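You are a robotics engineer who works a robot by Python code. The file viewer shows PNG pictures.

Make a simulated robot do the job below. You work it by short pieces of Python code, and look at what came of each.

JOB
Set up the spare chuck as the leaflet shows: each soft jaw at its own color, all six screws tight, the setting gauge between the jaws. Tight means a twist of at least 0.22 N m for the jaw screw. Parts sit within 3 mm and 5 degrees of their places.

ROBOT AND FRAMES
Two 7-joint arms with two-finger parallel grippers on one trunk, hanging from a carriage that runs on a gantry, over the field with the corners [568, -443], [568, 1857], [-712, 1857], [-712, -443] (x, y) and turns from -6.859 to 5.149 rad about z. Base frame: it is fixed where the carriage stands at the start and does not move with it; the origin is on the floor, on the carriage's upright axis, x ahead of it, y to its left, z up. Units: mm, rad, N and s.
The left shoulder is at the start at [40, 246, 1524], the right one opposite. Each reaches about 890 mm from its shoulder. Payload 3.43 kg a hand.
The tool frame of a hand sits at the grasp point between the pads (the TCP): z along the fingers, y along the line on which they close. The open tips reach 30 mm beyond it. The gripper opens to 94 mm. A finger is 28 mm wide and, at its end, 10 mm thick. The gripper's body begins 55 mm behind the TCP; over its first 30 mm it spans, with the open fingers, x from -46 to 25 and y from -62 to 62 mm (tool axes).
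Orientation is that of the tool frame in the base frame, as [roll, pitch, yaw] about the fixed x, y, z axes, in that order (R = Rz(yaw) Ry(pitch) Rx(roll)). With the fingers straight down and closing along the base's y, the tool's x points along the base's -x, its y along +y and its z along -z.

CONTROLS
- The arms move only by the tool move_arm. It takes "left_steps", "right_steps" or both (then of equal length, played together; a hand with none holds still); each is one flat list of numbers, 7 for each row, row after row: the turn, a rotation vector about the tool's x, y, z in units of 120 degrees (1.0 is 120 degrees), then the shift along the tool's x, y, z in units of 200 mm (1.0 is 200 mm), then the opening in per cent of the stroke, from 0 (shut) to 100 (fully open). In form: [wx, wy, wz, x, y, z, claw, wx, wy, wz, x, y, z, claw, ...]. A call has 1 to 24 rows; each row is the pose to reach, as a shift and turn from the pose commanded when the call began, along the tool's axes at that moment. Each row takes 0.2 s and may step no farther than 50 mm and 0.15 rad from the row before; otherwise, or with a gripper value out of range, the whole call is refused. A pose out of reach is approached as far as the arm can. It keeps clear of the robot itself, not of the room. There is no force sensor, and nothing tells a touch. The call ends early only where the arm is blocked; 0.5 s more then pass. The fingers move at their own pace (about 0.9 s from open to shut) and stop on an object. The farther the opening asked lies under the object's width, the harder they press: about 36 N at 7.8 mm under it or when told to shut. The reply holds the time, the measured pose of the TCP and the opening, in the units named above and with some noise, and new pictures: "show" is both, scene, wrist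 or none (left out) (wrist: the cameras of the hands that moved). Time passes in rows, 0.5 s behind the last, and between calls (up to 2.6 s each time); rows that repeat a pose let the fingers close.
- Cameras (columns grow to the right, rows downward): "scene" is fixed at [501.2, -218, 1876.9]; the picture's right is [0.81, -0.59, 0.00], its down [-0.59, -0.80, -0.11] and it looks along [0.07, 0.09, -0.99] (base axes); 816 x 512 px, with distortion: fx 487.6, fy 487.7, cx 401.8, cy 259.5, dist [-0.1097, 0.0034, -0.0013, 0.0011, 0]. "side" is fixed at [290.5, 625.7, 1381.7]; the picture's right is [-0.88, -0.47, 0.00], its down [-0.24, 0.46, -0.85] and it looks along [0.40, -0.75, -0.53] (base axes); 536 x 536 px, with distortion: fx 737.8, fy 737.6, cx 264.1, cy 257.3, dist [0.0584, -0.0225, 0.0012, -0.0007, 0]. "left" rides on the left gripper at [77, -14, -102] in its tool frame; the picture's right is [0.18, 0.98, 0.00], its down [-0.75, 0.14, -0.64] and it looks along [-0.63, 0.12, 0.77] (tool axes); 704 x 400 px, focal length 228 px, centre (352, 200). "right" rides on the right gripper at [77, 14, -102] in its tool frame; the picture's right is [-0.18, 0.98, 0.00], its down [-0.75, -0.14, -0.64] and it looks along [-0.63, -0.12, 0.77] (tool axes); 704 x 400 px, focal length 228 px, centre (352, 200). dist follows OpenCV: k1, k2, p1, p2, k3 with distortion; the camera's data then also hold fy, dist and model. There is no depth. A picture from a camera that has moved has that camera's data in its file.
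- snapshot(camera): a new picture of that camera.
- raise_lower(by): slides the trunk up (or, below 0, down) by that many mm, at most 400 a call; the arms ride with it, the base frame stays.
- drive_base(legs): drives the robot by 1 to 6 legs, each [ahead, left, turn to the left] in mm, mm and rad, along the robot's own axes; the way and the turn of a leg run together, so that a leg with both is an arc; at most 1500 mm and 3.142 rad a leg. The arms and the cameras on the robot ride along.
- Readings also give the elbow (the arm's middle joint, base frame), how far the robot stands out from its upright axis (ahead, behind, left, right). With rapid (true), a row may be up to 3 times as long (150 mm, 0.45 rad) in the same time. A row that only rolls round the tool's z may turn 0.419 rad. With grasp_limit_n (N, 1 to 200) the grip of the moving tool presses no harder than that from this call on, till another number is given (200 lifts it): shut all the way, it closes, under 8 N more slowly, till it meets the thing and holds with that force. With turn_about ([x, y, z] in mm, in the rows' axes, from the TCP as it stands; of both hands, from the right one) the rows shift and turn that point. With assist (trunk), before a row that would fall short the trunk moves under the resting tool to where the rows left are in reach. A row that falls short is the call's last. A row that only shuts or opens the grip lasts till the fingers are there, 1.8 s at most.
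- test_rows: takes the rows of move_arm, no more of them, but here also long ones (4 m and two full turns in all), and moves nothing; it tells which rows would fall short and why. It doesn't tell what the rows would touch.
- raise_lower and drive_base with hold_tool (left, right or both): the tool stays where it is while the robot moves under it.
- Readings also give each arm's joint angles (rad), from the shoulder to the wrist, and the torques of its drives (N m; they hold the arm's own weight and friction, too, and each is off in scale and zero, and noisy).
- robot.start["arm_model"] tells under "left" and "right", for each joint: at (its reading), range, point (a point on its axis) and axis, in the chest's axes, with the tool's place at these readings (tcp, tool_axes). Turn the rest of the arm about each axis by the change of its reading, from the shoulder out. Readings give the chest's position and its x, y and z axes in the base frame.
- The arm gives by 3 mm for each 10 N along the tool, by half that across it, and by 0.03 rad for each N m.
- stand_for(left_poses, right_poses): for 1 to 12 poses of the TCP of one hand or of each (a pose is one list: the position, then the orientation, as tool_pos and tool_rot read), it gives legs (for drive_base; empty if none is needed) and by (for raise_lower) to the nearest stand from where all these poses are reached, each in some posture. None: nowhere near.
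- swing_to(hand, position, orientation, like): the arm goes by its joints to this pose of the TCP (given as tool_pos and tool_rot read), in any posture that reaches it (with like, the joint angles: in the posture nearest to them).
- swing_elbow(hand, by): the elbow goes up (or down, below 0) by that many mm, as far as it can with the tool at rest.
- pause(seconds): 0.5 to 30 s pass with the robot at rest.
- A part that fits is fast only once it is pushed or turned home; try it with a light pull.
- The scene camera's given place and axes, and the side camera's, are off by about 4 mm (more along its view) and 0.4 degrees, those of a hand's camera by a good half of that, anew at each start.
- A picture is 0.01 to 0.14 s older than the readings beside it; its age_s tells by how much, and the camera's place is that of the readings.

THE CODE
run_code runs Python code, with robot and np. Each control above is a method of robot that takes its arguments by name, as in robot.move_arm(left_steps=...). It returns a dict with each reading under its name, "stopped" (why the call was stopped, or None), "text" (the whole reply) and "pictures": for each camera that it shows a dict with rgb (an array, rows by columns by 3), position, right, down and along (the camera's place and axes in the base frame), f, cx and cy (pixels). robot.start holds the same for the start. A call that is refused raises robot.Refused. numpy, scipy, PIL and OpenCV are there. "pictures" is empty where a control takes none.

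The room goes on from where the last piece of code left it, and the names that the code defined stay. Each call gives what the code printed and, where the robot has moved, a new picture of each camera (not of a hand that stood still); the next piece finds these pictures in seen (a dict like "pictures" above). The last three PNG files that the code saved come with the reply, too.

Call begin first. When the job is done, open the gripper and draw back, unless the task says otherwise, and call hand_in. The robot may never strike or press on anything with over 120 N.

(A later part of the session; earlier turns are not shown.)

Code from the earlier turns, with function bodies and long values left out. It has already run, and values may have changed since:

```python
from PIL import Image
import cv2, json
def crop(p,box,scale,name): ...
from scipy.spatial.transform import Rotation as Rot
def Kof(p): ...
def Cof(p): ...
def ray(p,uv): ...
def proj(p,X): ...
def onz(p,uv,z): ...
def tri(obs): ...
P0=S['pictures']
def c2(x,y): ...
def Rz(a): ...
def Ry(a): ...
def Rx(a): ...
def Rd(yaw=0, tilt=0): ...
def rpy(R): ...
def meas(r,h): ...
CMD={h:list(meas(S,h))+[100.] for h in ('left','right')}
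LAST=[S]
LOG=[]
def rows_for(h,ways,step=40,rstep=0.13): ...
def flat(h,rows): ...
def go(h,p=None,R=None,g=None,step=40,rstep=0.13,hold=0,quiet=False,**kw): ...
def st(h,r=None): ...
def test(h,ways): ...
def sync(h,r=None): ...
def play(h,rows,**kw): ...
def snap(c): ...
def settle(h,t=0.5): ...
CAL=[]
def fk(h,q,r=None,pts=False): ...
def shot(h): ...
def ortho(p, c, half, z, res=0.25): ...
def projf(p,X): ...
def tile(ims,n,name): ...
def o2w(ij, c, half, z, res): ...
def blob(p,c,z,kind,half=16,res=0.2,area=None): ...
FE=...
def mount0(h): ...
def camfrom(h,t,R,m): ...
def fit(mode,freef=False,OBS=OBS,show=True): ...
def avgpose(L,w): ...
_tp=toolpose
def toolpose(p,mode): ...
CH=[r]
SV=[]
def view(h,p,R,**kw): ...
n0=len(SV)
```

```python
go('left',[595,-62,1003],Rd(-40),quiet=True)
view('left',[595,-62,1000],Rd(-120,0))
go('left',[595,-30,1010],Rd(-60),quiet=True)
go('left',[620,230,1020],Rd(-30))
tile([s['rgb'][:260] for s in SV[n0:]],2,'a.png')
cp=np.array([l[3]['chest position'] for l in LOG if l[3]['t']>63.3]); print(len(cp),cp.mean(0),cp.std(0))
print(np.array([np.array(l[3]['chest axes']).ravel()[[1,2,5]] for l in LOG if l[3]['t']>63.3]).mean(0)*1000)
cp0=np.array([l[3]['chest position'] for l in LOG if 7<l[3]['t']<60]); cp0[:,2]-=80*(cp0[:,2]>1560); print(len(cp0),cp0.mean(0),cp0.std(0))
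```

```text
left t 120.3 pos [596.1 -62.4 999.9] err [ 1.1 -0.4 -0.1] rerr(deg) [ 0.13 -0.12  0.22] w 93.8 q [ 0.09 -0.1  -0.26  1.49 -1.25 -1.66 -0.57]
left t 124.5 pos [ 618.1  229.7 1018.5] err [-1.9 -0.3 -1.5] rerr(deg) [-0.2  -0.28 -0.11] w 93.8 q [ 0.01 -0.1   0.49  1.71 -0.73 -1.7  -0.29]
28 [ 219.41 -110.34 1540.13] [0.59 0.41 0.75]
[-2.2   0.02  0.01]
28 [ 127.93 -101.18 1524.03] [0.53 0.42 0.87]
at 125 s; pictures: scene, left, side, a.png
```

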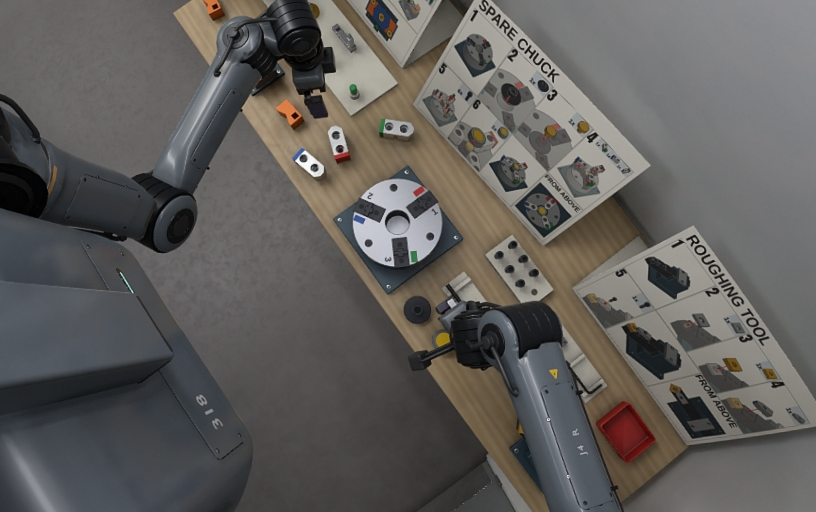

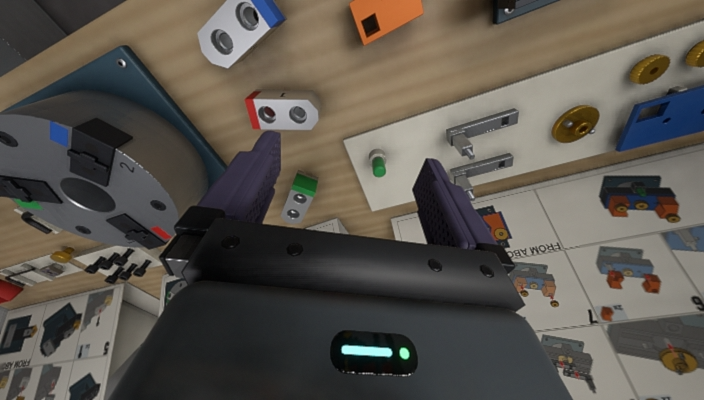

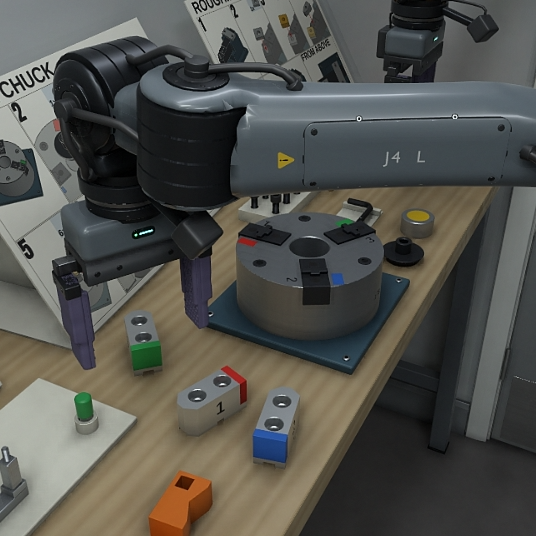

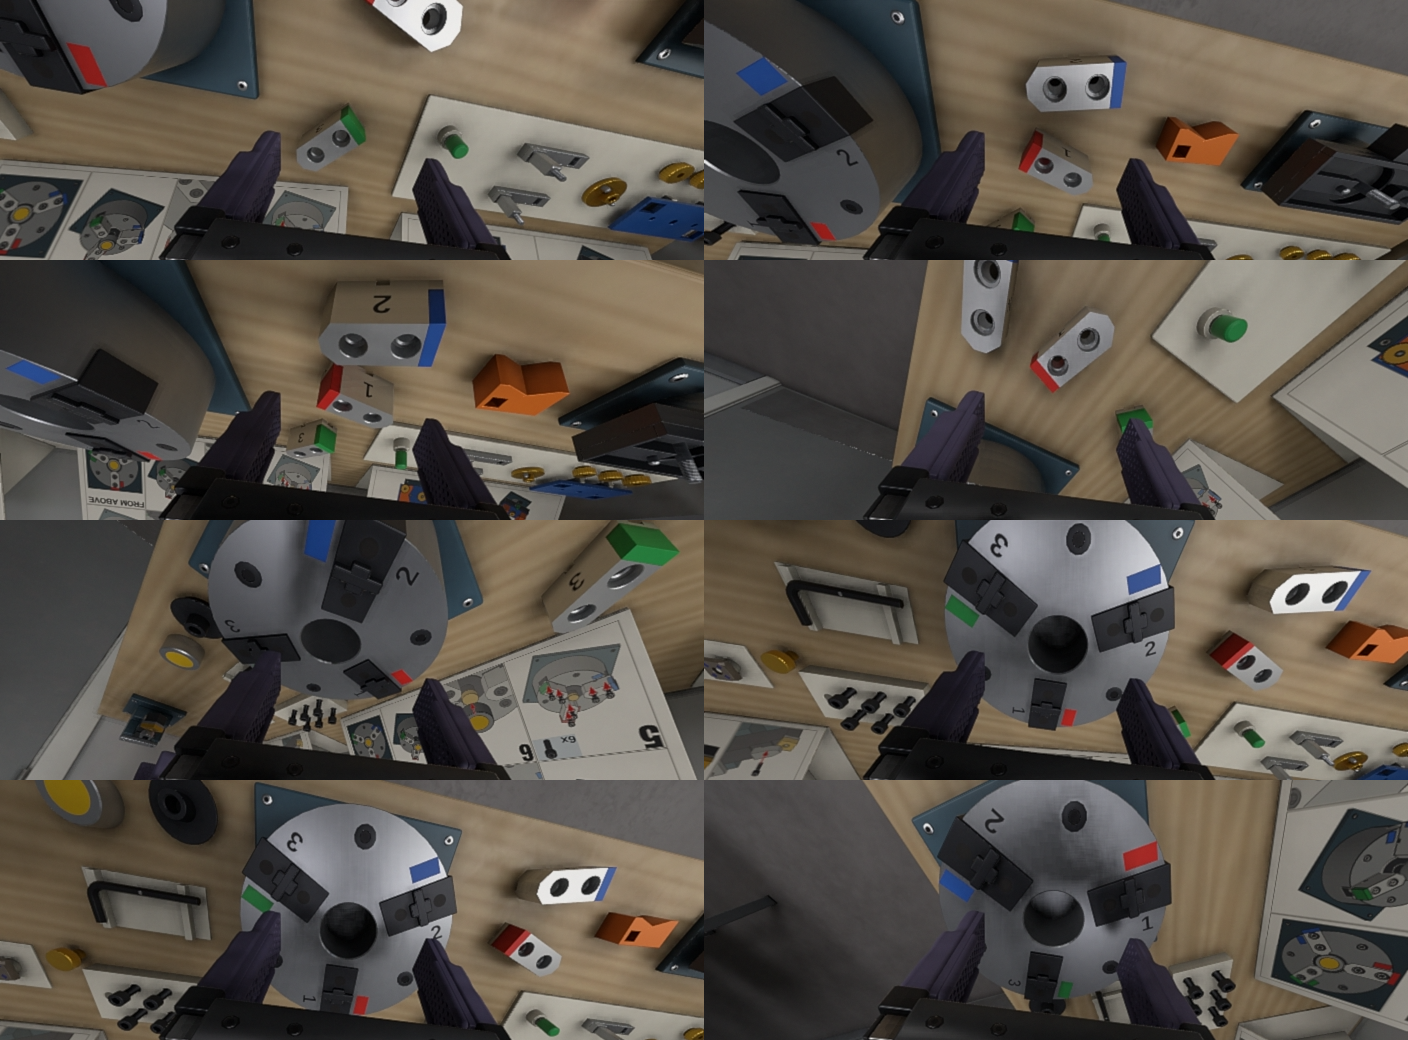

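```python
def chest_for(r):
    t=r['t']
    if t<6: return r
    if t<60: return {'chest axes':Rz(0.063).T.tolist(),'chest position':[127.9,-101.2,1524.0+80*(r['chest position'][2]>1560)]}
    return {'chest axes':Rz(0.126).T.tolist(),'chest position':[219.4,-110.35,1540.1]}
print(np.array(chest_for(LAST[0])['chest axes'])*1000,LAST[0]['chest axes'])
def fk0(h,r): return fk(h,r[h+'_joint angles'],chest_for(r))
for h in ('left','right'):
    E=[]
    for l in LOG:
        r=l[3]
        if l[0]!=h or r['t']<7: continue
        a,A=fk0(h,r); b,B=meas(r,h); E.append(np.r_[b-a,np.degrees(Rot.from_matrix(B@A.T).as_rotvec()),A.T@(b-a),np.degrees(Rot.from_matrix(A.T@B).as_rotvec())])
    E=np.array(E); print(h,len(E),E.mean(0),E.std(0),sep='\n')
def toolpose(p,mode):
    h=p['cam']
    if mode=='fk0': return fk0(h,p['r'])
    if isinstance(mode,dict): return avgpose([toolpose(p,k) for k in mode],list(mode.values()))
    return _tp(p,mode)
m,X=fit({'fk0':2,'tool':1})
CAL0=CAL; CAL=CAL0+SV
FE={k:(tuple(X[k]) if k[0]!='s' else (X[k][0],X[k][1],860.),)+FE[k][1:] for k in FE}
FE['s4']=((504.5,-151.5,860.),)+FE['s4'][1:]
FE['gauge']=((535,-309,871),'y',(400,750),24)
names=list(FE)
def cal(p,mode={'fk0':2,'tool':1},mm=None):
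    q=camfrom(p['cam'],*toolpose(p,mode),(mm or m)[p['cam']]); q['rgb']=p['rgb']; q['cam']=p['cam']; q['r']=p['r']; return q
def collect():
    OBS=[]
    for i,p in enumerate(CAL):
        out=[]; q=cal(p)
        for k,(c,kind,ar,half) in FE.items():
            if k[0]=='s': ar=(25,70)
            b=blob(q,c,c[2],kind,half,area=ar)
            if b and np.linalg.norm(b[0]-c)<4: OBS.append((i,k,b[1])); out.append('%s %.1f %.1f (%d)'%(k,b[0][0]-c[0],b[0][1]-c[1],b[2]))
        print(i,'; '.join(out))
    return OBS
OBS=collect()
```

```text
[[1000.     2.2    0. ]
 [  -2.2 1000.     0. ]
 [   0.     0.  1000. ]] [[1.0, -0.0022, 0.0], [0.0022, 1.0, 0.0], [0.0, 0.0, 1.0]]
left
31
[ 0.28 -1.51  0.38  0.01 -0.01 -0.19 -0.73 -1.   -0.36  0.01  0.    0.19]
[0.83 0.87 0.8  0.07 0.09 0.1  1.21 0.9  0.8  0.09 0.09 0.1 ]
right
25
[-0.18 -1.38  0.48  0.03 -0.02 -0.2   0.44 -0.99 -0.54  0.02 -0.03  0.19]
[0.68 0.97 0.88 0.09 0.08 0.08 0.72 1.24 0.92 0.11 0.08 0.07]
{'fk0': 2, 'tool': 1} False rms 0.3672778191018142
left [ 3.67 -1.09 -4.22] [ 0.12 -0.1   0.01] [-0.   -0.22 -0.09]
right [-1.31  1.37  2.24] [ 0.02 -0.23  0.15] [ 0.   -0.09 -0.21]
{'red': [664.8, -37.1, 933.6], 'green': [579.4, -137.0, 933.7], 'blue': [535.5, -13.4, 933.9], 'b1': [628.2, -1.5, 933.9], 'b2': [628.6, -123.6, 933.6], 'b3': [522.6, -62.6, 933.8], 's1': [504.0, 26.5, 861.1], 's2': [680.9, 26.2, 858.6], 's3': [681.8, -150.6, 860.7], 's4': [507.0, -151.0, 862.0]}
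[[-0.1, 0.3], [0.4, 0.0], [-0.5, 0.2], [-0.3, -0.6], [-0.1, -0.4], [0.4, 0.1], [-0.1, 0.1], [-0.3, -0.3], [0.5, 0.5], [-0.2, -0.0], [0.3, -0.5], [-0.0, 0.2]]
0 red -0.2 0.0 (261); green -0.3 -0.0 (244); blue -0.3 0.1 (243); b1 -0.2 0.1 (185); b3 -0.2 0.1 (182); s1 -0.1 0.4 (42)
1 red 0.2 -0.2 (260); green 0.3 -0.1 (239); blue 0.1 -0.4 (232); b1 0.3 -0.2 (182); b2 0.3 -0.1 (187); b3 0.2 -0.4 (186)
2 green -0.4 -0.4 (247); blue -0.1 -0.6 (230); b1 -0.2 -0.4 (184); b2 -0.5 -0.2 (182)
3 blue 1.3 -1.2 (223); b1 0.5 0.0 (187); b2 0.7 -0.3 (184); b3 0.4 -0.2 (187)
4 red 0.0 -0.4 (262); green 0.1 -0.5 (238); blue 0.3 -0.2 (262); b1 0.2 -0.4 (185); b2 0.1 -0.5 (185)
5 red -0.2 0.4 (250); green -0.1 0.0 (242); b1 -0.1 0.3 (185); b2 -0.2 0.4 (185); b3 -0.0 0.4 (183)
6 red -0.2 0.1 (255); b1 -0.1 0.0 (182); b2 -0.0 0.2 (187); s2 -1.6 0.8 (26)
7 red 0.4 0.2 (256); green 0.1 0.1 (242); blue 0.3 0.3 (242); b2 0.2 0.1 (184); b3 0.3 0.2 (182)
8 green -0.4 0.5 (223); b1 -1.1 -0.2 (186); b2 -0.9 0.1 (180); b3 -0.6 -0.2 (185)
9 red -0.2 0.0 (250); green -0.2 0.2 (238); blue -0.1 0.1 (242); b1 -0.2 0.0 (181); b2 -0.2 0.4 (185); b3 -0.0 0.1 (187); s1 -0.1 0.6 (45)
10 red 0.2 -0.1 (236); green 0.3 0.7 (225); blue -0.1 0.1 (237); b1 0.4 0.5 (184); b2 0.3 -0.0 (187)
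11 red 0.3 0.0 (239); green -0.1 -0.6 (252); blue 0.0 -0.0 (244); b1 0.3 0.4 (184); b2 0.1 -0.2 (189); b3 -0.2 -0.1 (184); s2 -0.5 0.7 (27)
12 
13 b2 0.5 3.6 (206)
14 green 0.7 3.8 (265); s2 2.9 -0.2 (46)
15 
16 
17 
18 red 0.5 1.0 (258); green 1.1 1.4 (220); blue -0.2 0.3 (254); b1 -0.0 0.6 (188); b2 0.5 0.5 (191); b3 -0.1 0.5 (193)
19 red -0.3 0.6 (250); green -0.2 0.2 (252); blue -0.4 0.5 (252); b2 -0.2 0.5 (185)
20 blue -0.4 1.3 (244); b2 0.1 0.9 (184); b3 -0.3 0.9 (183); s1 -0.2 2.0 (30)
21 red -0.8 0.4 (248); green -0.7 0.1 (253); b1 -0.8 0.5 (182); b2 -0.7 0.3 (182)
22 red 0.3 2.4 (256); green -0.2 1.0 (257); blue -0.8 2.0 (243); b2 0.1 1.7 (182)
23 red -1.0 -0.2 (262)
24 red -0.3 -0.7 (265); blue -0.4 -0.2 (263); b1 -0.5 -0.4 (190)
25 blue 0.8 -0.7 (274); b1 1.2 -0.9 (197)
26 
27 red 1.3 -0.2 (267); blue 1.6 -1.5 (225); b1 0.8 0.0 (191); b2 1.2 -0.8 (186); b3 0.7 -0.7 (195)
28 red -0.4 1.5 (260); green -0.3 1.3 (246); blue -0.5 1.3 (243); b3 -0.3 1.2 (183); s1 -0.5 1.6 (42)
29 red 0.0 1.0 (259); green -0.1 0.4 (234); blue -0.1 0.8 (239); b1 0.0 1.0 (181); b3 -0.0 0.6 (183); s1 -0.2 1.1 (43); gauge -0.3 -0.5 (635)
30 red 0.8 0.6 (261); green 0.7 -0.2 (246); blue 0.4 0.6 (268); b1 0.6 0.6 (185)
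at 125 s; pictures: none, as the robot has not moved
```

```python
def chest_for(r):
    t=r['t']
    if t<6: return r
    if t<60: return {'chest axes':Rz(-0.063).T.tolist(),'chest position':[127.9,-101.2,1524.0+80*(r['chest position'][2]>1560)]}
    return {'chest axes':Rz(-0.126).T.tolist(),'chest position':[219.4,-110.35,1540.1]}
for h in ('left','right'):
    E=[]
    for l in LOG:
        r=l[3]
        if l[0]!=h or r['t']<7: continue
        a,A=fk0(h,r); b,B=meas(r,h); E.append(np.r_[b-a,np.degrees(Rot.from_matrix(B@A.T).as_rotvec()),A.T@(b-a),np.degrees(Rot.from_matrix(A.T@B).as_rotvec())])
    E=np.array(E); print(h,len(E),E.mean(0),E.std(0),sep='\n')
OBS=[o for o in OBS if not (o[0]==13 and o[1]=='b2') and not(o[0]==3 and o[1]=='blue') and not (o[1]=='s2')]
for mode in ('tool','fk0',{'fk0':2,'tool':1},{'fk0':3,'tool':2,'cam':1}):
    fit(mode,False,OBS)
fit({'fk0':2,'tool':1},True,OBS);
```

```text
left
31
[-0.1  -0.16  0.38  0.01 -0.01 -0.02 -0.03 -0.18 -0.41 -0.    0.    0.01]
[0.74 0.78 0.8  0.07 0.09 0.07 0.83 0.7  0.77 0.08 0.09 0.07]
right
25
[ 0.09  0.05  0.48  0.03 -0.02  0.01 -0.18  0.02 -0.46  0.   -0.03 -0.01]
[0.55 0.77 0.88 0.09 0.08 0.06 0.58 0.73 0.9  0.09 0.08 0.06]
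tool False rms 0.7376552887397149
left [ 1.85  0.39 -4.26] [-0.19  0.18 -0.01] [-0.   -0.12  0.02]
right [-1.39  1.22  3.5 ] [ 0.1  -0.13 -0.12] [ 0.   -0.32 -0.62]
{'red': [664.6, -38.2, 934.8], 'green': [579.5, -136.7, 935.2], 'blue': [536.5, -14.1, 935.0], 'b1': [628.8, -2.8, 934.7], 'b2': [628.1, -123.9, 934.7], 'b3': [523.6, -62.9, 934.9], 's1': [505.1, 27.8, 857.5], 's2': [680.9, 26.2, 860.0], 's3': [681.8, -150.6, 860.0], 's4': [504.5, -151.5, 860.0], 'gauge': [534.7, -310.4, 872.3]}
code13:34: RuntimeWarning: Mean of empty slice.
  print([r[[j for j,o in enumerate(OBS) if o[0]==i]].mean(0).round(1).tolist() for i in range(len(CAL))])
numpy/_core/_methods.py:136: RuntimeWarning: invalid value encountered in divide
  ret = um.true_divide(
[[-0.4, 0.3], [0.9, 1.0], [-1.0, 1.0], [0.5, -1.2], [-0.1, -0.9], [0.6, -0.3], [-0.3, -0.9], [-1.0, -0.1], [0.1, 1.0], [0.1, -0.6], [0.1, -0.7], [0.3, 0.0], [nan, nan], [nan, nan], [-0.3, 0.4], [nan, nan], [nan, nan], [nan, nan], [0.4, 0.1], [0.1, 1.0], [-0.0, -0.0], [0.3, 0.5], [-0.6, -0.7], [0.1, 0.0], [0.7, 0.5], [-1.0, 0.5], [nan, nan], [0.4, -0.8], [-0.9, -0.2], [0.3, -0.5], [-0.8, 1.0]]
fk0 False rms 0.6322707172537693
left [ 3.11 -0.98 -5.19] [0.06 0.01 0.13] [ 0.   -0.46 -0.12]
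right [-1.83  1.93  2.  ] [ 0.05 -0.09  0.17] [ 0.   -0.05 -0.57]
{'red': [664.4, -37.9, 935.6], 'green': [579.2, -136.8, 936.2], 'blue': [536.0, -14.2, 935.8], 'b1': [628.1, -2.5, 935.7], 'b2': [628.2, -123.8, 935.6], 'b3': [523.1, -63.2, 935.9], 's1': [504.2, 27.7, 858.3], 's2': [680.9, 26.2, 860.0], 's3': [681.8, -150.6, 860.0], 's4': [504.5, -151.5, 860.0], 'gauge': [534.6, -310.6, 872.5]}
[[0.6, 0.4], [0.5, -0.2], [-0.0, 0.2], [-0.2, -0.3], [0.3, -0.3], [0.5, 0.3], [-0.2, 0.1], [0.1, -0.4], [0.9, 0.3], [-0.4, 0.3], [0.2, 0.0], [-0.5, 0.3], [nan, nan], [nan, nan], [-0.1, 0.8], [nan, nan], [nan, nan], [nan, nan], [0.2, 0.4], [0.0, -0.2], [-0.9, -0.2], [0.3, 0.2], [0.7, -1.9], [0.0, 0.4], [-0.6, 0.4], [0.6, -0.0], [nan, nan], [-0.3, -1.5], [-0.8, 0.4], [-0.1, -0.1], [-0.6, -0.1]]
{'fk0': 2, 'tool': 1} False rms 0.5650110923460627
left [ 2.66 -0.51 -4.86] [-0.03  0.08  0.08] [-0.   -0.38 -0.06]
right [-1.64  1.79  2.58] [ 0.08 -0.08  0.08] [ 0.   -0.13 -0.61]
{'red': [664.4, -38.0, 935.3], 'green': [579.3, -136.8, 935.8], 'blue': [536.1, -14.1, 935.5], 'b1': [628.3, -2.6, 935.3], 'b2': [628.2, -123.8, 935.3], 'b3': [523.3, -63.1, 935.6], 's1': [504.6, 27.6, 858.3], 's2': [680.9, 26.2, 860.0], 's3': [681.8, -150.6, 860.0], 's4': [504.5, -151.5, 860.0], 'gauge': [534.6, -310.5, 872.4]}
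[[0.3, 0.4], [0.7, 0.2], [-0.3, 0.4], [0.1, -0.6], [0.1, -0.5], [0.6, 0.1], [-0.3, -0.2], [-0.3, -0.3], [0.6, 0.6], [-0.2, -0.0], [0.2, -0.2], [-0.2, 0.2], [nan, nan], [nan, nan], [-0.2, 0.7], [nan, nan], [nan, nan], [nan, nan], [0.2, 0.3], [0.0, 0.2], [-0.6, -0.1], [0.3, 0.3], [0.3, -1.5], [-0.0, 0.3], [-0.1, 0.5], [0.1, 0.2], [nan, nan], [-0.1, -1.3], [-0.9, 0.2], [0.0, -0.2], [-0.7, 0.2]]
{'fk0': 3, 'tool': 2, 'cam': 1} False rms 0.5298301156147927
left [ 2.63 -0.3  -5.07] [-0.02  0.06  0.09] [ 0.   -0.28 -0.04]
right [-1.72  2.02  2.49] [ 0.05 -0.02  0.12] [ 0.   -0.07 -0.54]
{'red': [664.4, -38.0, 935.4], 'green': [579.4, -136.8, 935.8], 'blue': [536.2, -14.1, 935.6], 'b1': [628.3, -2.7, 935.5], 'b2': [628.1, -123.8, 935.5], 'b3': [523.2, -63.1, 935.6], 's1': [504.6, 27.7, 858.1], 's2': [680.9, 26.2, 860.0], 's3': [681.8, -150.6, 860.0], 's4': [504.5, -151.5, 860.0], 'gauge': [534.9, -310.5, 872.4]}
[[0.2, 0.3], [0.6, 0.5], [-0.8, 0.3], [0.3, -0.6], [0.2, -0.5], [0.3, -0.3], [-0.0, -0.2], [-0.5, -0.0], [0.2, 0.6], [-0.2, -0.2], [0.5, -0.3], [-0.1, 0.0], [nan, nan], [nan, nan], [-0.1, 0.6], [nan, nan], [nan, nan], [nan, nan], [0.4, 0.3], [-0.1, 0.1], [-0.6, -0.1], [0.1, 0.3], [0.4, -0.9], [-0.2, 0.4], [0.2, 0.5], [-0.2, 0.1], [nan, nan], [0.2, -0.9], [-0.8, 0.1], [0.1, -0.3], [-0.8, 0.4]]
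{'fk0': 2, 'tool': 1} True rms 0.5601411038176097
left [ 2.67 -0.43 -4.56] [0.01 0.13 0.09] [-0.04 -0.47 -0.02]
right [-1.04  1.89  1.15] [-0.02 -0.05  0.09] [ 1.08 -0.23 -0.37]
{'red': [664.4, -38.1, 935.2], 'green': [579.3, -136.8, 935.7], 'blue': [536.2, -14.1, 935.4], 'b1': [628.3, -2.7, 935.2], 'b2': [628.2, -123.8, 935.2], 'b3': [523.3, -63.1, 935.5], 's1': [504.8, 27.4, 858.4], 's2': [680.9, 26.2, 860.0], 's3': [681.8, -150.6, 860.0], 's4': [504.5, -151.5, 860.0], 'gauge': [534.6, -310.5, 872.4]}
[[0.3, 0.4], [0.7, 0.2], [-0.4, 0.4], [0.1, -0.6], [0.2, -0.5], [0.6, 0.1], [-0.2, -0.2], [-0.3, -0.3], [0.6, 0.6], [-0.2, -0.1], [0.2, -0.2], [-0.2, 0.2], [nan, nan], [nan, nan], [-0.3, 0.5], [nan, nan], [nan, nan], [nan, nan], [0.3, 0.3], [-0.0, 0.2], [-0.5, -0.1], [0.3, 0.2], [0.2, -1.4], [-0.1, 0.2], [-0.1, 0.5], [0.1, 0.1], [nan, nan], [-0.1, -1.4], [-0.9, 0.2], [0.0, -0.2], [-0.7, 0.2]]
at 125 s; pictures: none, as the robot has not moved
```

```python
import warnings; warnings.filterwarnings('ignore')
MODE={'fk0':3,'tool':2,'cam':1}
m,X=fit(MODE,False,OBS,show=False); XF=X
def cal(p,mode=None,mm=None):
    t,R=toolpose(p,mode or MODE)
    q=camfrom(p['cam'],t,R,(mm or m)[p['cam']]); q['rgb']=p['rgb']; q['cam']=p['cam']; q['r']=p['r']; q['t']=t; q['R']=R; return q
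V=[cal(p) for p in SV]
def look(p,c,half,res=0.1,up=(0,0,1),gamma=0.7,curves=(),col=(255,0,0)):
    # virtual view from p's camera centred on c; res mm/px at c's range
    c=np.array(c,float); a=c-p['position']; d=np.linalg.norm(a); a/=d
    rt=np.cross(a,up); rt/=np.linalg.norm(rt); dn=np.cross(a,rt)
    hx,hy=(half,half) if np.isscalar(half) else half
    nx,ny=int(2*hx/res),int(2*hy/res)
    gx=(np.arange(nx)-(nx-1)/2)*res; gy=(np.arange(ny)-(ny-1)/2)*res
    Xw=c+gx[None,:,None]*rt+gy[:,None,None]*dn
    uv=projf(p,Xw.reshape(-1,3)).reshape(ny,nx,2).astype(np.float32)
    im=cv2.remap(p['rgb'],uv[...,0],uv[...,1],cv2.INTER_CUBIC)
    im=(255*(im/255.)**gamma).astype(np.uint8)
    q=dict(position=p['position'],right=rt,down=dn,along=a,f=d/res,cx=(nx-1)/2,cy=(ny-1)/2,rgb=im)
    for cv in curves: draw(q,cv,col)
    return q
def draw(q,cv,col=(255,0,0)):
    uv=projf(q,np.array(cv,float))
    cv2.polylines(q['rgb'],[np.round(uv*16).astype(np.int32)],False,col,1,cv2.LINE_AA,4)
def circ(c,r,z=None,n=48):
    a=np.linspace(0,2*np.pi,n+1); return np.stack([c[0]+r*np.cos(a),c[1]+r*np.sin(a),np.full(n+1,float(c[2] if z is None else z))],-1)
side=dict(P0['side'])
LK=[look(V[4],(530,-229,862),40,0.16),look(V[4],(535,-310,862),40,0.16),look(V[5],(701,-378,858),25,0.1),
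    look(V[2],(530,-229,862),40,0.16),look(V[2],(535,-310,862),40,0.16),look(V[0],(701,-378,858),25,0.1)]
tile([q['rgb'] for q in LK],3,'a.png')
LK2=[look(V[5],(725,-295,875),(80,45),0.16),look(V[0],(725,-295,875),(80,45),0.16)]
tile([q['rgb'] for q in LK2],1,'b.png')
LK3=[look(V[1],(615,-272,862),(65,40),0.13),look(V[4],(615,-272,862),(65,30),0.13)]
tile([q['rgb'] for q in LK3],1,'c.png')
```

```text
{'fk0': 3, 'tool': 2, 'cam': 1} False rms 0.5298301156147927
at 125 s; pictures: a.png, b.png, c.png
```

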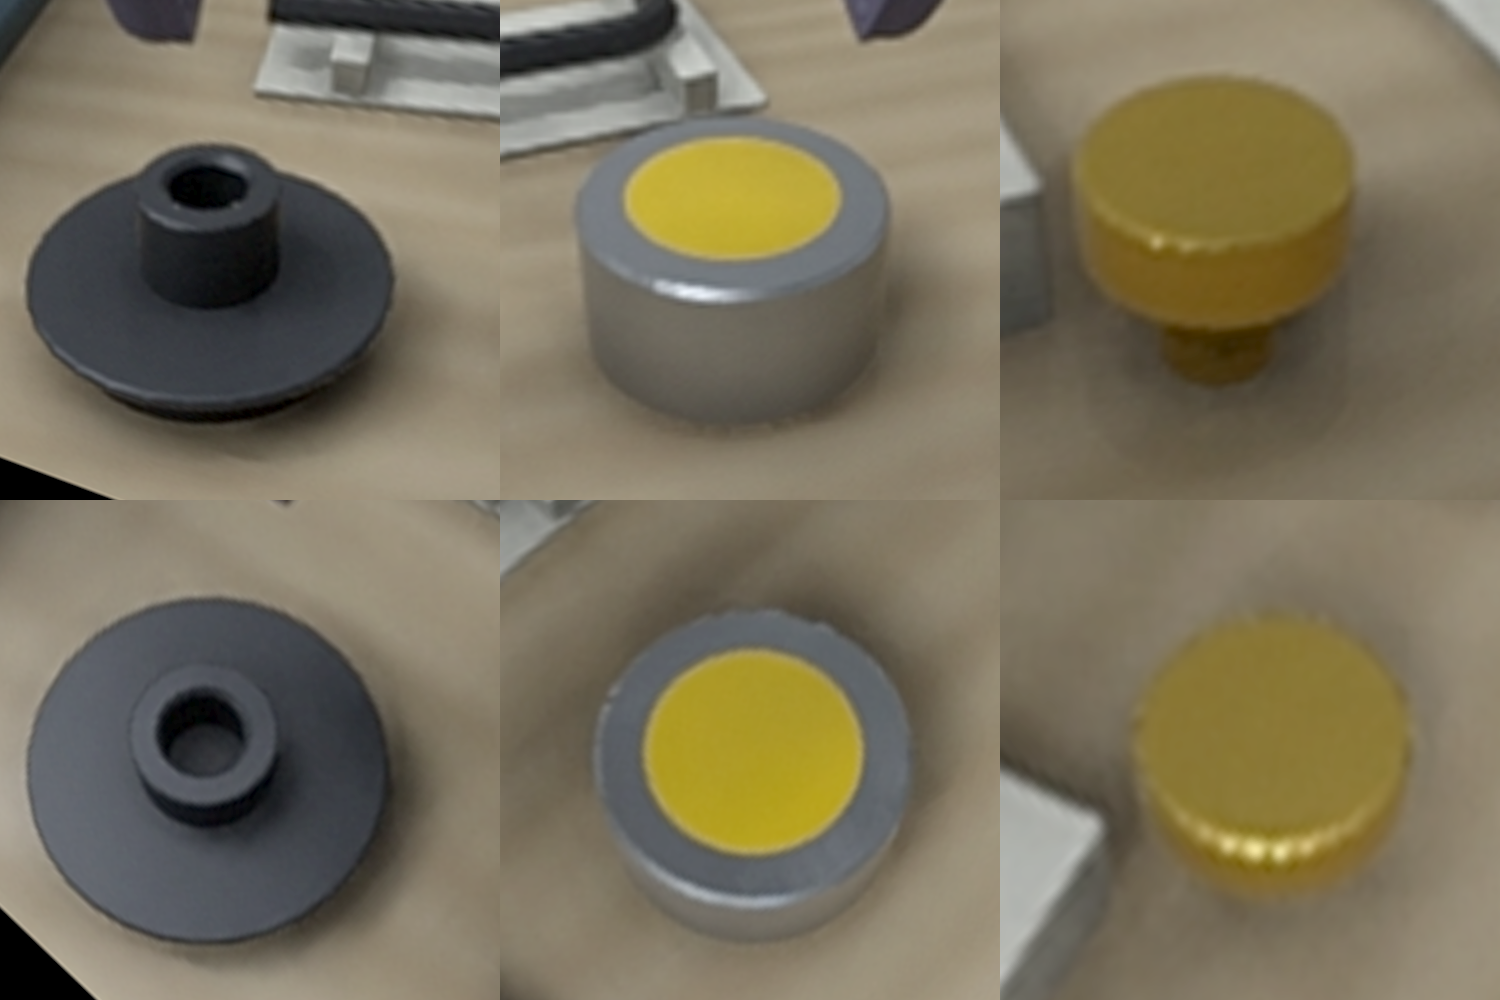

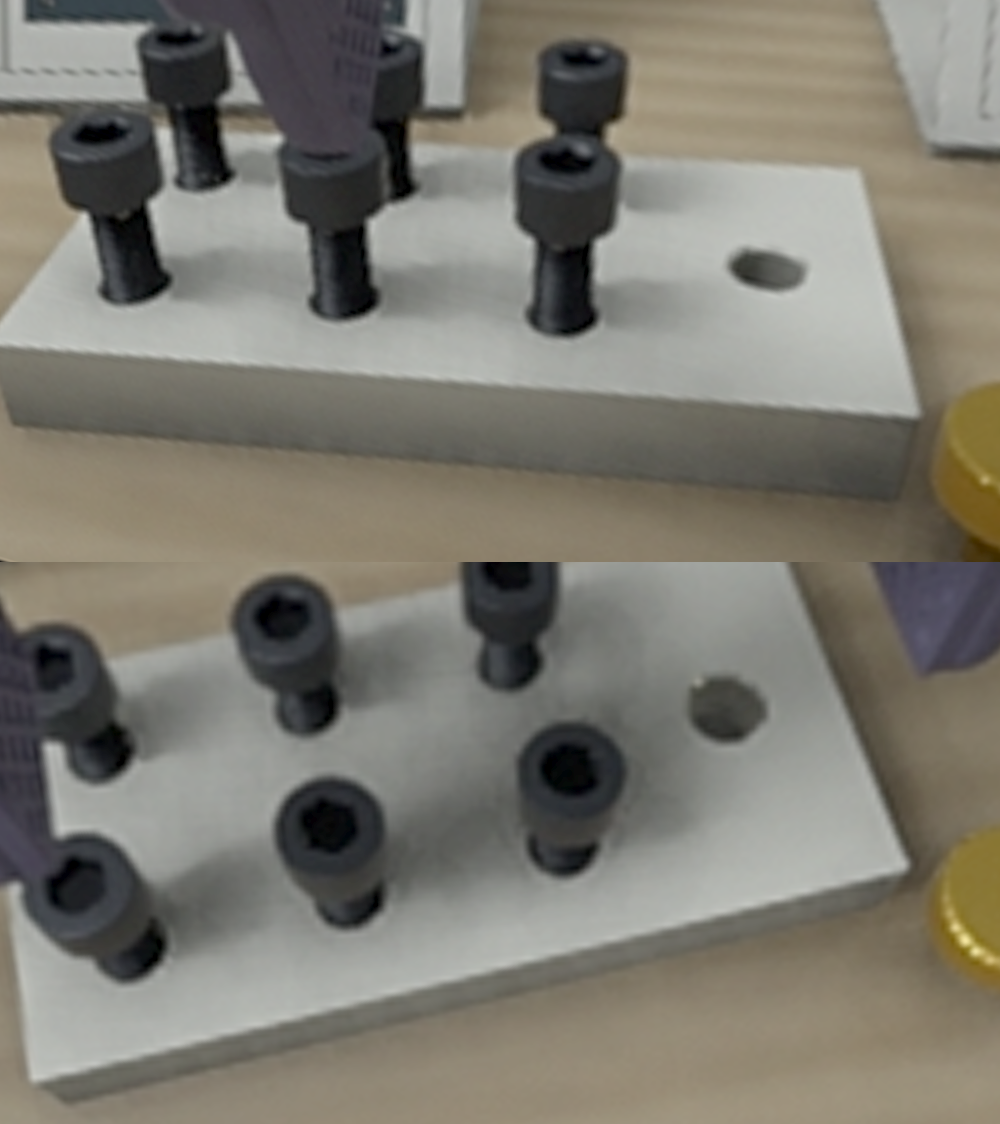

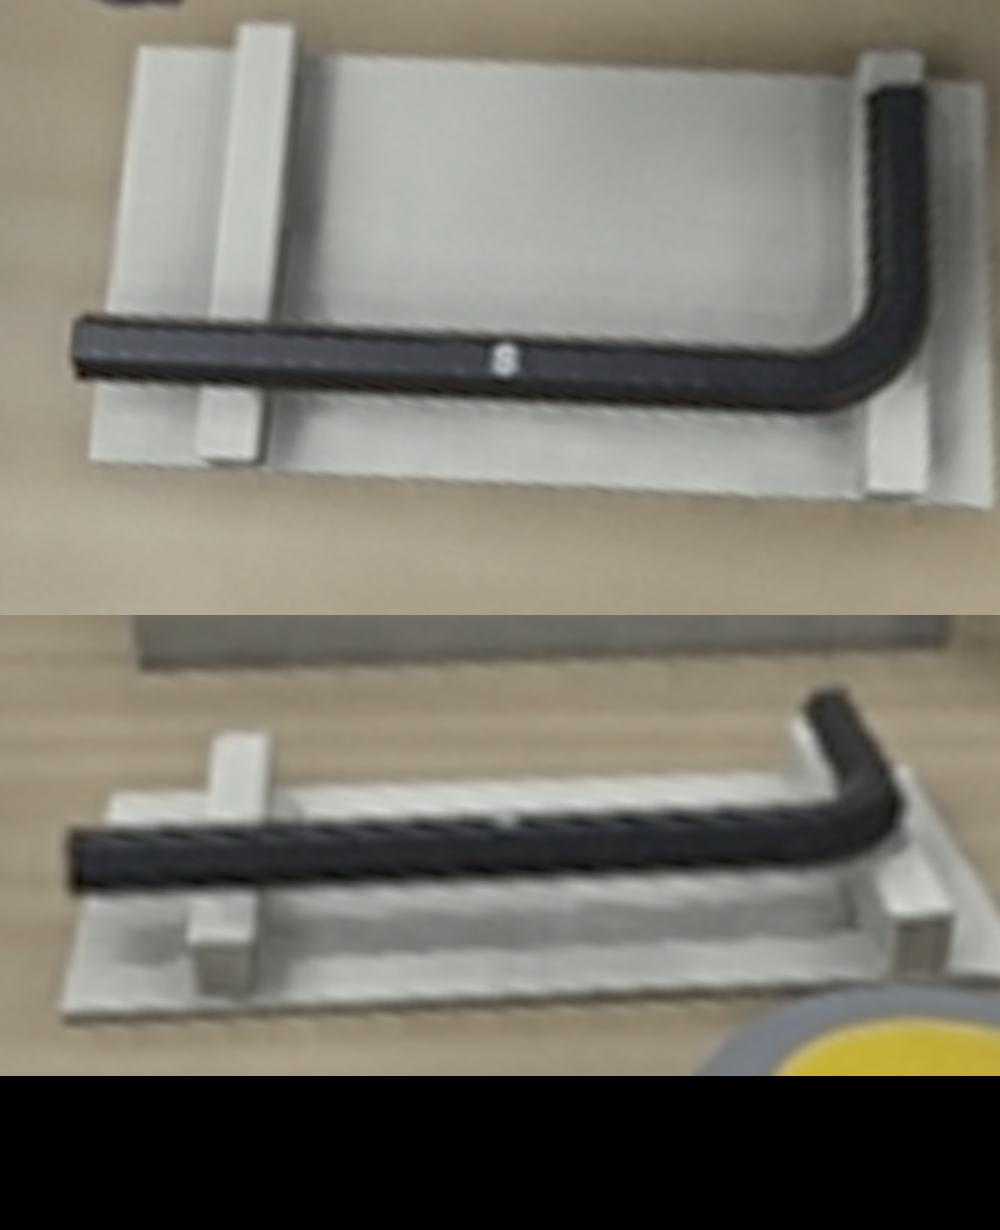

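```python
def T(name,*obs):
    X,e=tri(list(obs)); print(name,X,np.array(e).ravel()); return X
a=lambda k,x,y:(LK[k],(x-500*(k%3),y-500*(k//3)))
T('boss top',a(0,208,187),a(3,203,735))
T('flange',a(0,210,286),a(3,208,768))
T('gauge top',a(1,733,198),a(4,754,752))
T('stud top',a(2,1215,160),a(5,1273,733))
b=lambda k,x,y:(LK2[k],(x,y-562*k))
T('scr a',b(0,103,132),b(1,80,882))
T('scr c',b(0,570,155),b(1,572,768))
T('scr f',b(0,585,57),b(1,510,570))
T('hole a',b(0,136,287),b(1,130,948))
T('hole b',b(0,345,301),b(1,351,898))
T('hole c',b(0,563,316),b(1,564,848))
T('hole 7',b(0,768,269),b(1,727,708))
T('rack corner top',b(0,919,415),b(1,910,869))
T('rack corner bot',b(0,897,497),b(1,893,897))
c=lambda k,x,y:(LK3[k],(x,y-615*k))
T('key end',c(0,77,347),c(1,72,860))
T('key 8',c(0,506,359),c(1,505,818))
T('key short end',c(0,897,88),c(1,826,692))
T('rest corner',c(0,90,460),c(1,62,1014))
T('rib',c(0,228,457),c(1,220,939))
T('rib2',c(0,897,488),c(1,920,914))
print('stud foot',onz(LK[2],(218,383),846),'gauge foot',onz(LK[1],(233,420),846),'disc foot',onz(LK[0],(210,420),846))
for k,x0,x1,y,z in [(3,130,277,735,872),(3,160,246,735,872),(3,27,389,768,856),(4,595,912,755,872),(5,1137,1410,735,866)]:
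    print(np.linalg.norm(onz(*a(k,x0,y),z)-onz(*a(k,x1,y),z)))
```

```text
boss top [ 524.33 -224.16  877.69] [ 2.   0.4 -1.8 -0.9]
flange [ 524.83 -223.91  857.75] [ 1.9  0.3 -1.7 -0.9]
gauge top [ 530.33 -305.82  876.1 ] [ 1.8 -0.5 -1.5  1.1]
stud top [ 695.23 -371.74  875.81] [ 1.1 -0.8 -0.6  1.2]
scr a [ 723.91 -234.39  898.53] [ 1.6 -0.3 -1.4  1. ]
scr c [ 723.8  -305.49  899.21] [-0.4  0.1  0.4 -0.2]
scr f [ 759.1  -305.51  898.68] [-0.9  0.3  0.9 -0.5]
hole a [ 724.21 -233.94  869.15] [ 0.5 -0.1 -0.4  0.3]
hole b [ 723.57 -269.82  869.82] [ 0.6 -0.1 -0.5  0.4]
hole c [ 723.49 -305.48  869.97] [ 0.2 -0.1 -0.2  0.1]
hole 7 [ 741.9  -339.42  869.34] [ 1.6 -0.4 -1.5  0.7]
rack corner top [ 705.92 -358.6   870.08] [ 3.  -0.7 -2.5  1. ]
rack corner bot [ 706.61 -359.8   853.26] [ 9.6 -2.4 -7.9  3.4]
key end [ 606.01 -218.88  866.53] [-1.7 -0.1  1.7  0.3]
key 8 [ 606.31 -272.63  870.14] [-4.8 -0.7  4.9  0.2]
key short end [ 644.91 -321.81  869.6 ] [-3.  -0.5  2.7 -0.3]
rest corner [ 593.97 -217.91  851.83] [-3.5 -0.2  3.7  0.6]
rib [ 593.8  -237.76  861.47] [-5.7 -0.5  6.1  0.8]
rib2 [ 594.08 -322.66  861.32] [-5.7 -1.2  5.9 -0.7]
stud foot [ 696.31 -372.09  846.  ] gauge foot [ 515.31 -299.54  846.  ] disc foot [ 507.38 -227.25  846.  ]
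22.310921830456927
13.052648145709476
59.55087262965505
47.85238964324374
26.357658478638484
at 125 s; pictures: none, as the robot has not moved
```

```python
def est(h,r=None):
    r=r or LAST[0]; return avgpose([fk0(h,r),meas(r,h)],[3,2])
h='right'
go(h,[524.5,-224,960],Rd(40),g=0,hold=4)
s=cal(shot(h)); t,R=s['t'],s['R']
def tl(s,P): return np.array(P,float)@s['R'].T+s['t']
q=look(s,tl(s,[0,0,15]),35,0.08,up=-R[:,2])
draw(q,tl(s,[[14,0,-10],[14,0,30],[-14,0,30],[-14,0,-10]])); draw(q,tl(s,[[14,-10,30],[14,10,30]]),(0,255,0))
Image.fromarray(q['rgb']).save('a.png'); SHUT={'right':s}
print(LAST[0]['right_gripper_width'])
p0=CMD[h][0].copy()
for d in [(0,0,0),(.5,0,0),(1,0,0),(1.5,0,0),(1,0,0),(.5,0,0),(0,0,0),(0,.5,0),(0,1,0),(0,1.5,0),(0,1,0),(0,.5,0),(0,0,0),(0,0,-.5),(0,0,-1),(0,0,-.5),(0,0,0)]:
    r=go(h,p0+d,quiet=True); print(d,meas(r,h)[0]-p0,fk0(h,r)[0]-p0,r['chest position'])
```

```text
right t 126.6 pos [ 523.6 -225.4  960.3] err [-0.9 -1.4  0.3] rerr(deg) [-0.03 -0.1  -0.09] w 0.0 q [ 1.    0.46 -1.93  1.7  -1.   -0.58  2.04]
0.0
(0, 0, 0) [-0.9 -1.5  0.3] [-1.51  0.39 -0.03] [219.3, -110.1, 1540.0]
(0.5, 0, 0) [-0.9 -1.5  0.4] [-1.51  0.39 -0.03] [219.3, -110.1, 1540.0]
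(1, 0, 0) [-0.4  0.2  0.4] [ 0.99 -0.3   0.29] [219.3, -110.1, 1540.0]
(1.5, 0, 0) [-0.4  0.2  0.5] [0.76 0.77 0.43] [219.3, -110.1, 1540.0]
(1, 0, 0) [-0.4  0.2  0.5] [0.76 0.77 0.43] [219.3, -110.1, 1540.0]
(0.5, 0, 0) [-0.5  0.2  0.4] [0.76 0.77 0.43] [219.3, -110.1, 1540.0]
(0, 0, 0) [-1.6 -0.3  0.2] [-0.05  0.62 -0.1 ] [219.3, -110.0, 1540.0]
(0, 0.5, 0) [-1.6 -0.2  0.2] [-0.05  0.62 -0.1 ] [219.3, -110.1, 1540.0]
(0, 1, 0) [-1.6 -0.2  0.2] [-0.05  0.62 -0.1 ] [219.3, -110.1, 1540.0]
(0, 1.5, 0) [-1.9  1.5 -0.1] [ 0.04  1.27 -0.21] [219.3, -110.0, 1540.0]
(0, 1, 0) [-1.6  1.2 -0.7] [-1.31  1.62  0.11] [219.3, -110.1, 1540.0]
(0, 0.5, 0) [-0.7  1.  -0.4] [-0.05  0.62 -0.1 ] [219.3, -110.1, 1540.0]
(0, 0, 0) [-0.3 -0.1 -0.2] [-0.09 -0.09  0.08] [219.3, -110.1, 1540.0]
(0, 0, -0.5) [-0.5  0.  -0.3] [-0.09 -0.09  0.08] [219.3, -110.1, 1540.0]
(0, 0, -1) [-0.5  0.  -0.3] [-0.67 -0.09 -0.18] [219.3, -110.1, 1540.0]
(0, 0, -0.5) [-0.5  0.1 -0.3] [-0.67 -0.09 -0.18] [219.3, -110.1, 1540.0]
(0, 0, 0) [-0.5  0.1 -0.3] [-0.09 -0.09  0.08] [219.3, -110.1, 1540.0]
at 133 s; pictures: scene, right, side, a.png
```

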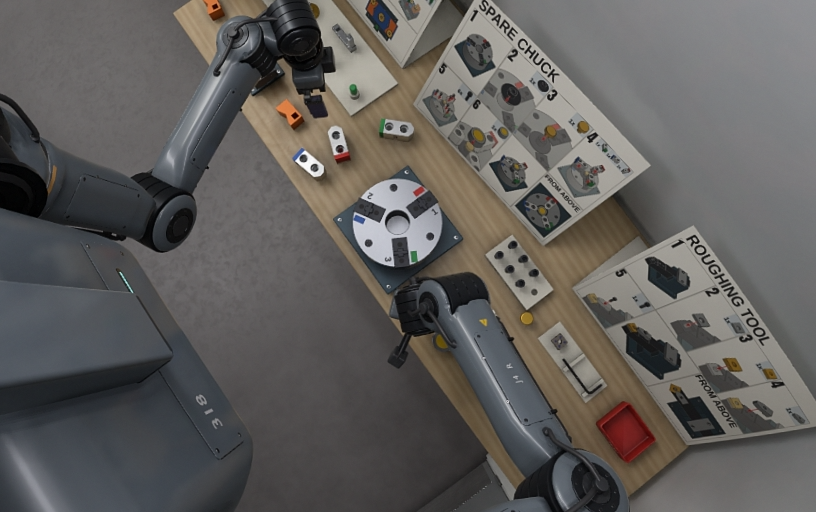

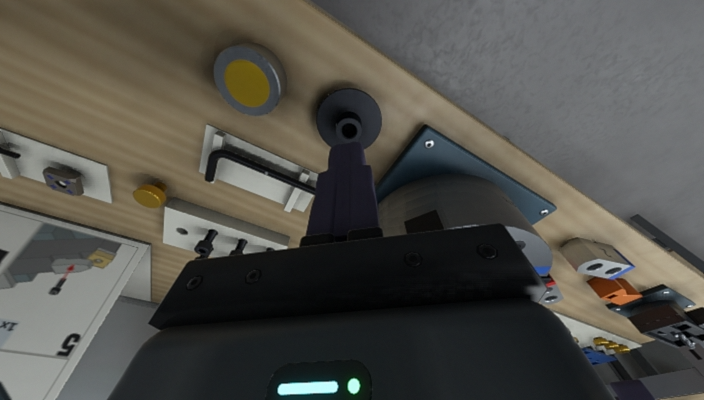

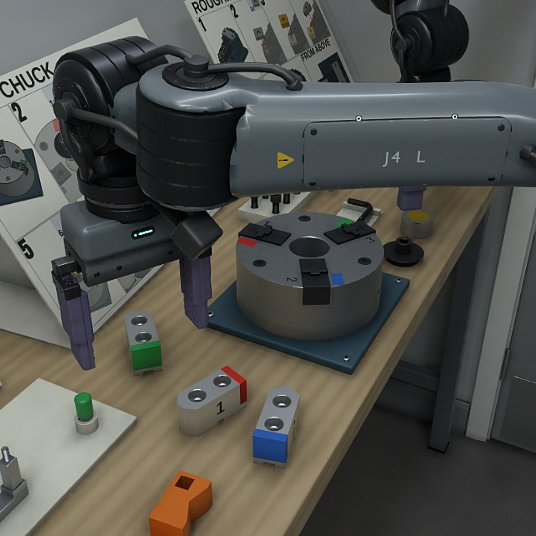

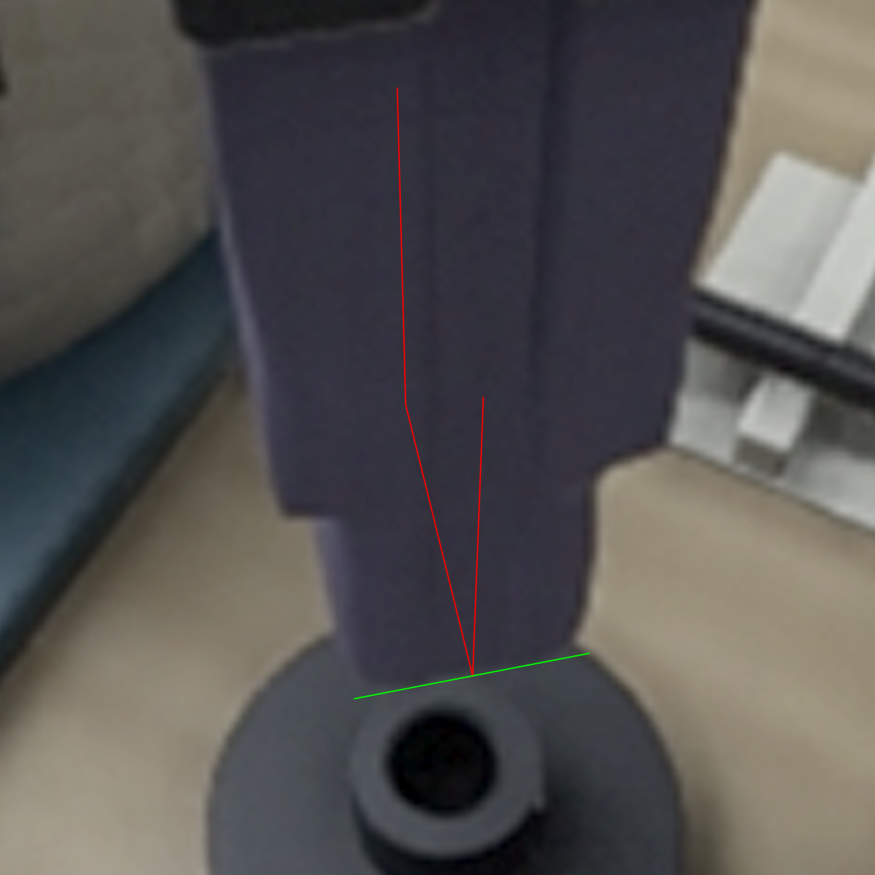

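```python
ref=cal(shot(h))
def gpos():
    s=snap(h); q=dict(ref); q['rgb']=s['rgb']; b=blob(q,(530.3,-305.8),876,'y',24,0.15); return b[0][:2]
g0=gpos()
for d in [(0,0,0),(.5,0,0),(1,0,0),(1.5,0,0),(2,0,0),(1.5,0,0),(1,0,0),(.5,0,0),(0,0,0),(0,.5,0),(0,1,0),(0,1.5,0),(0,1,0),(0,.5,0),(0,0,0),(0,-.5,0),(0,0,0)]:
    r=go(h,p0+d,quiet=True); print(d,g0-gpos(),meas(r,h)[0]-p0,fk0(h,r)[0]-p0)
```

```text
(0, 0, 0) [0.02 0.01] [-0.5  0.1 -0.2] [-0.09 -0.09  0.08]
(0.5, 0, 0) [-0.   -0.02] [-0.5  0.1 -0.2] [-0.09 -0.09  0.08]
(1, 0, 0) [1.08 0.08] [0.7 0.2 0. ] [ 0.54  0.57 -0.21]
(1.5, 0, 0) [1.5  0.22] [0.7 0.2 0. ] [ 0.54  0.57 -0.21]
(2, 0, 0) [ 2.02 -0.21] [ 2.3 -1.  -0.1] [ 0.73 -0.61 -0.51]
(1.5, 0, 0) [ 2.01 -0.08] [ 1.3 -1.4  0. ] [ 0.54  0.57 -0.21]
(1, 0, 0) [1.04 0.61] [-0.1  0.7  0.3] [-0.49  0.49 -0.15]
(0.5, 0, 0) [0.73 0.86] [-0.1  0.7  0.4] [-0.49  0.49 -0.15]
(0, 0, 0) [0.51 0.3 ] [-1.5  0.  -0.1] [-0.35  0.22  0.04]
(0, 0.5, 0) [0.15 0.05] [-1.6  0.1 -0.2] [-0.67 -0.09 -0.18]
(0, 1, 0) [0.5 0.5] [-0.8  1.6  0. ] [-0.49  0.49 -0.15]
(0, 1.5, 0) [0.64 0.82] [-0.8  1.5  0. ] [-0.49  0.49 -0.15]
(0, 1, 0) [0.67 0.86] [-0.8  1.5  0. ] [-0.49  0.49 -0.15]
(0, 0.5, 0) [0.68 0.84] [-0.8  1.5  0. ] [-0.49  0.49 -0.15]
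(0, 0, 0) [ 0.91 -0.84] [-0.1 -1.1 -1.3] [ 0.14 -1.21 -0.43]
(0, -0.5, 0) [ 0.94 -0.61] [ 0.  -0.9 -1.2] [ 0.14 -1.21 -0.43]
(0, 0, 0) [ 0.32 -0.2 ] [-0.8  0.7 -0.6] [-0.13 -0.85 -0.11]
at 140 s; pictures: scene, side
```

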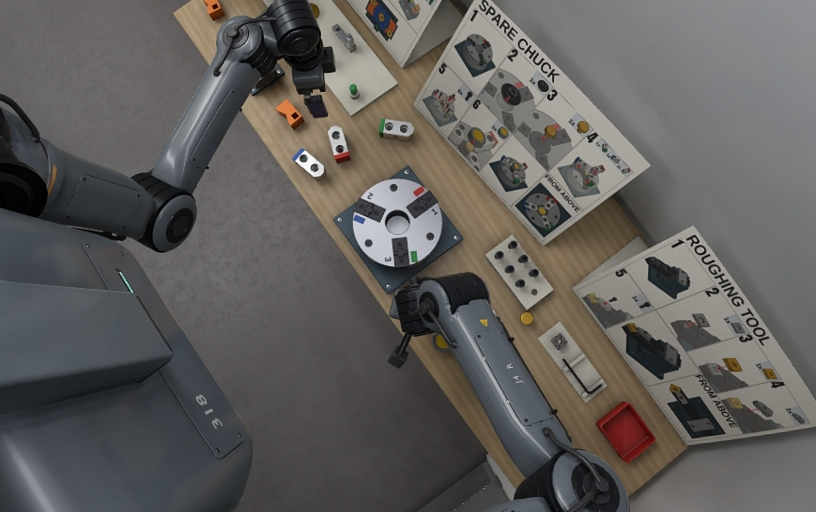

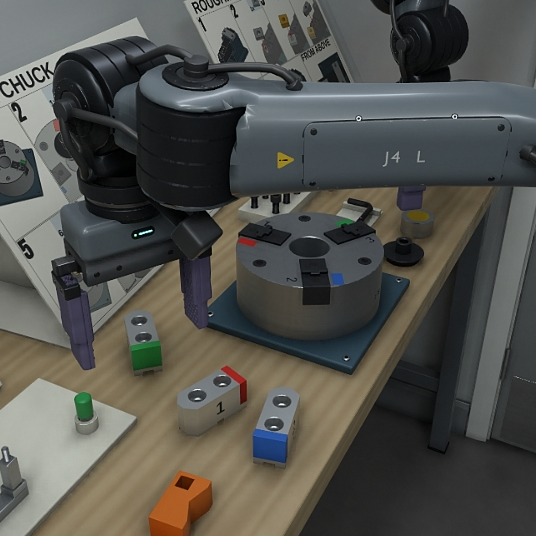

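```python
def pc(w): return float(np.clip(w/94*100,0,100))
OFF={'left':np.zeros(3),'right':np.zeros(3)}
def servo(h,p,R=None,n=2,tol=0.6,**kw):
    p=np.array(p,float); R=CMD[h][1] if R is None else R
    go(h,p+OFF[h],R,quiet=True,**kw)
    for i in range(n):
        e=p-est(h)[0]
        if np.abs(e).max()<tol: break
        if np.abs(e).max()>5: print('big error',e); break
        OFF[h]=OFF[h]+0.8*e; go(h,p+OFF[h],R,quiet=True)
    t,Rm=est(h); print(h,'at',t,'err',t-p,'rot',np.degrees(Rot.from_matrix(Rm@R.T).as_rotvec()),'w',LAST[0][h+'_gripper_width'])
def grip(h,w,lim=None):
    kw={} if lim is None else {'grasp_limit_n':lim}
    r=go(h,g=pc(w),quiet=True,hold=2,**kw); print('width',r[h+'_gripper_width']); return r
grip(h,44)
servo(h,[524.5,-224,925],Rd(40))
servo(h,[524.5,-224,894],step=15)
s=cal(shot(h))
q=look(s,(524.5,-224,870),45,0.1,curves=[circ((524.5,-224,877.7),11),circ((524.5,-224,858),29.5)]); Image.fromarray(q['rgb']).save('a.png')
```

```text
width 43.5
right at [ 524.99 -224.06  924.89] err [ 0.49 -0.06 -0.11] rot [-0.07 -0.09 -0.11] w 43.5
big error [ -0.75  -1.4  -12.98]
right at [ 525.25 -222.6   906.98] err [ 0.75  1.4  12.98] rot [-0.8  -0.88 -0.17] w 43.1
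at 144 s; pictures: scene, right, side, a.png
```

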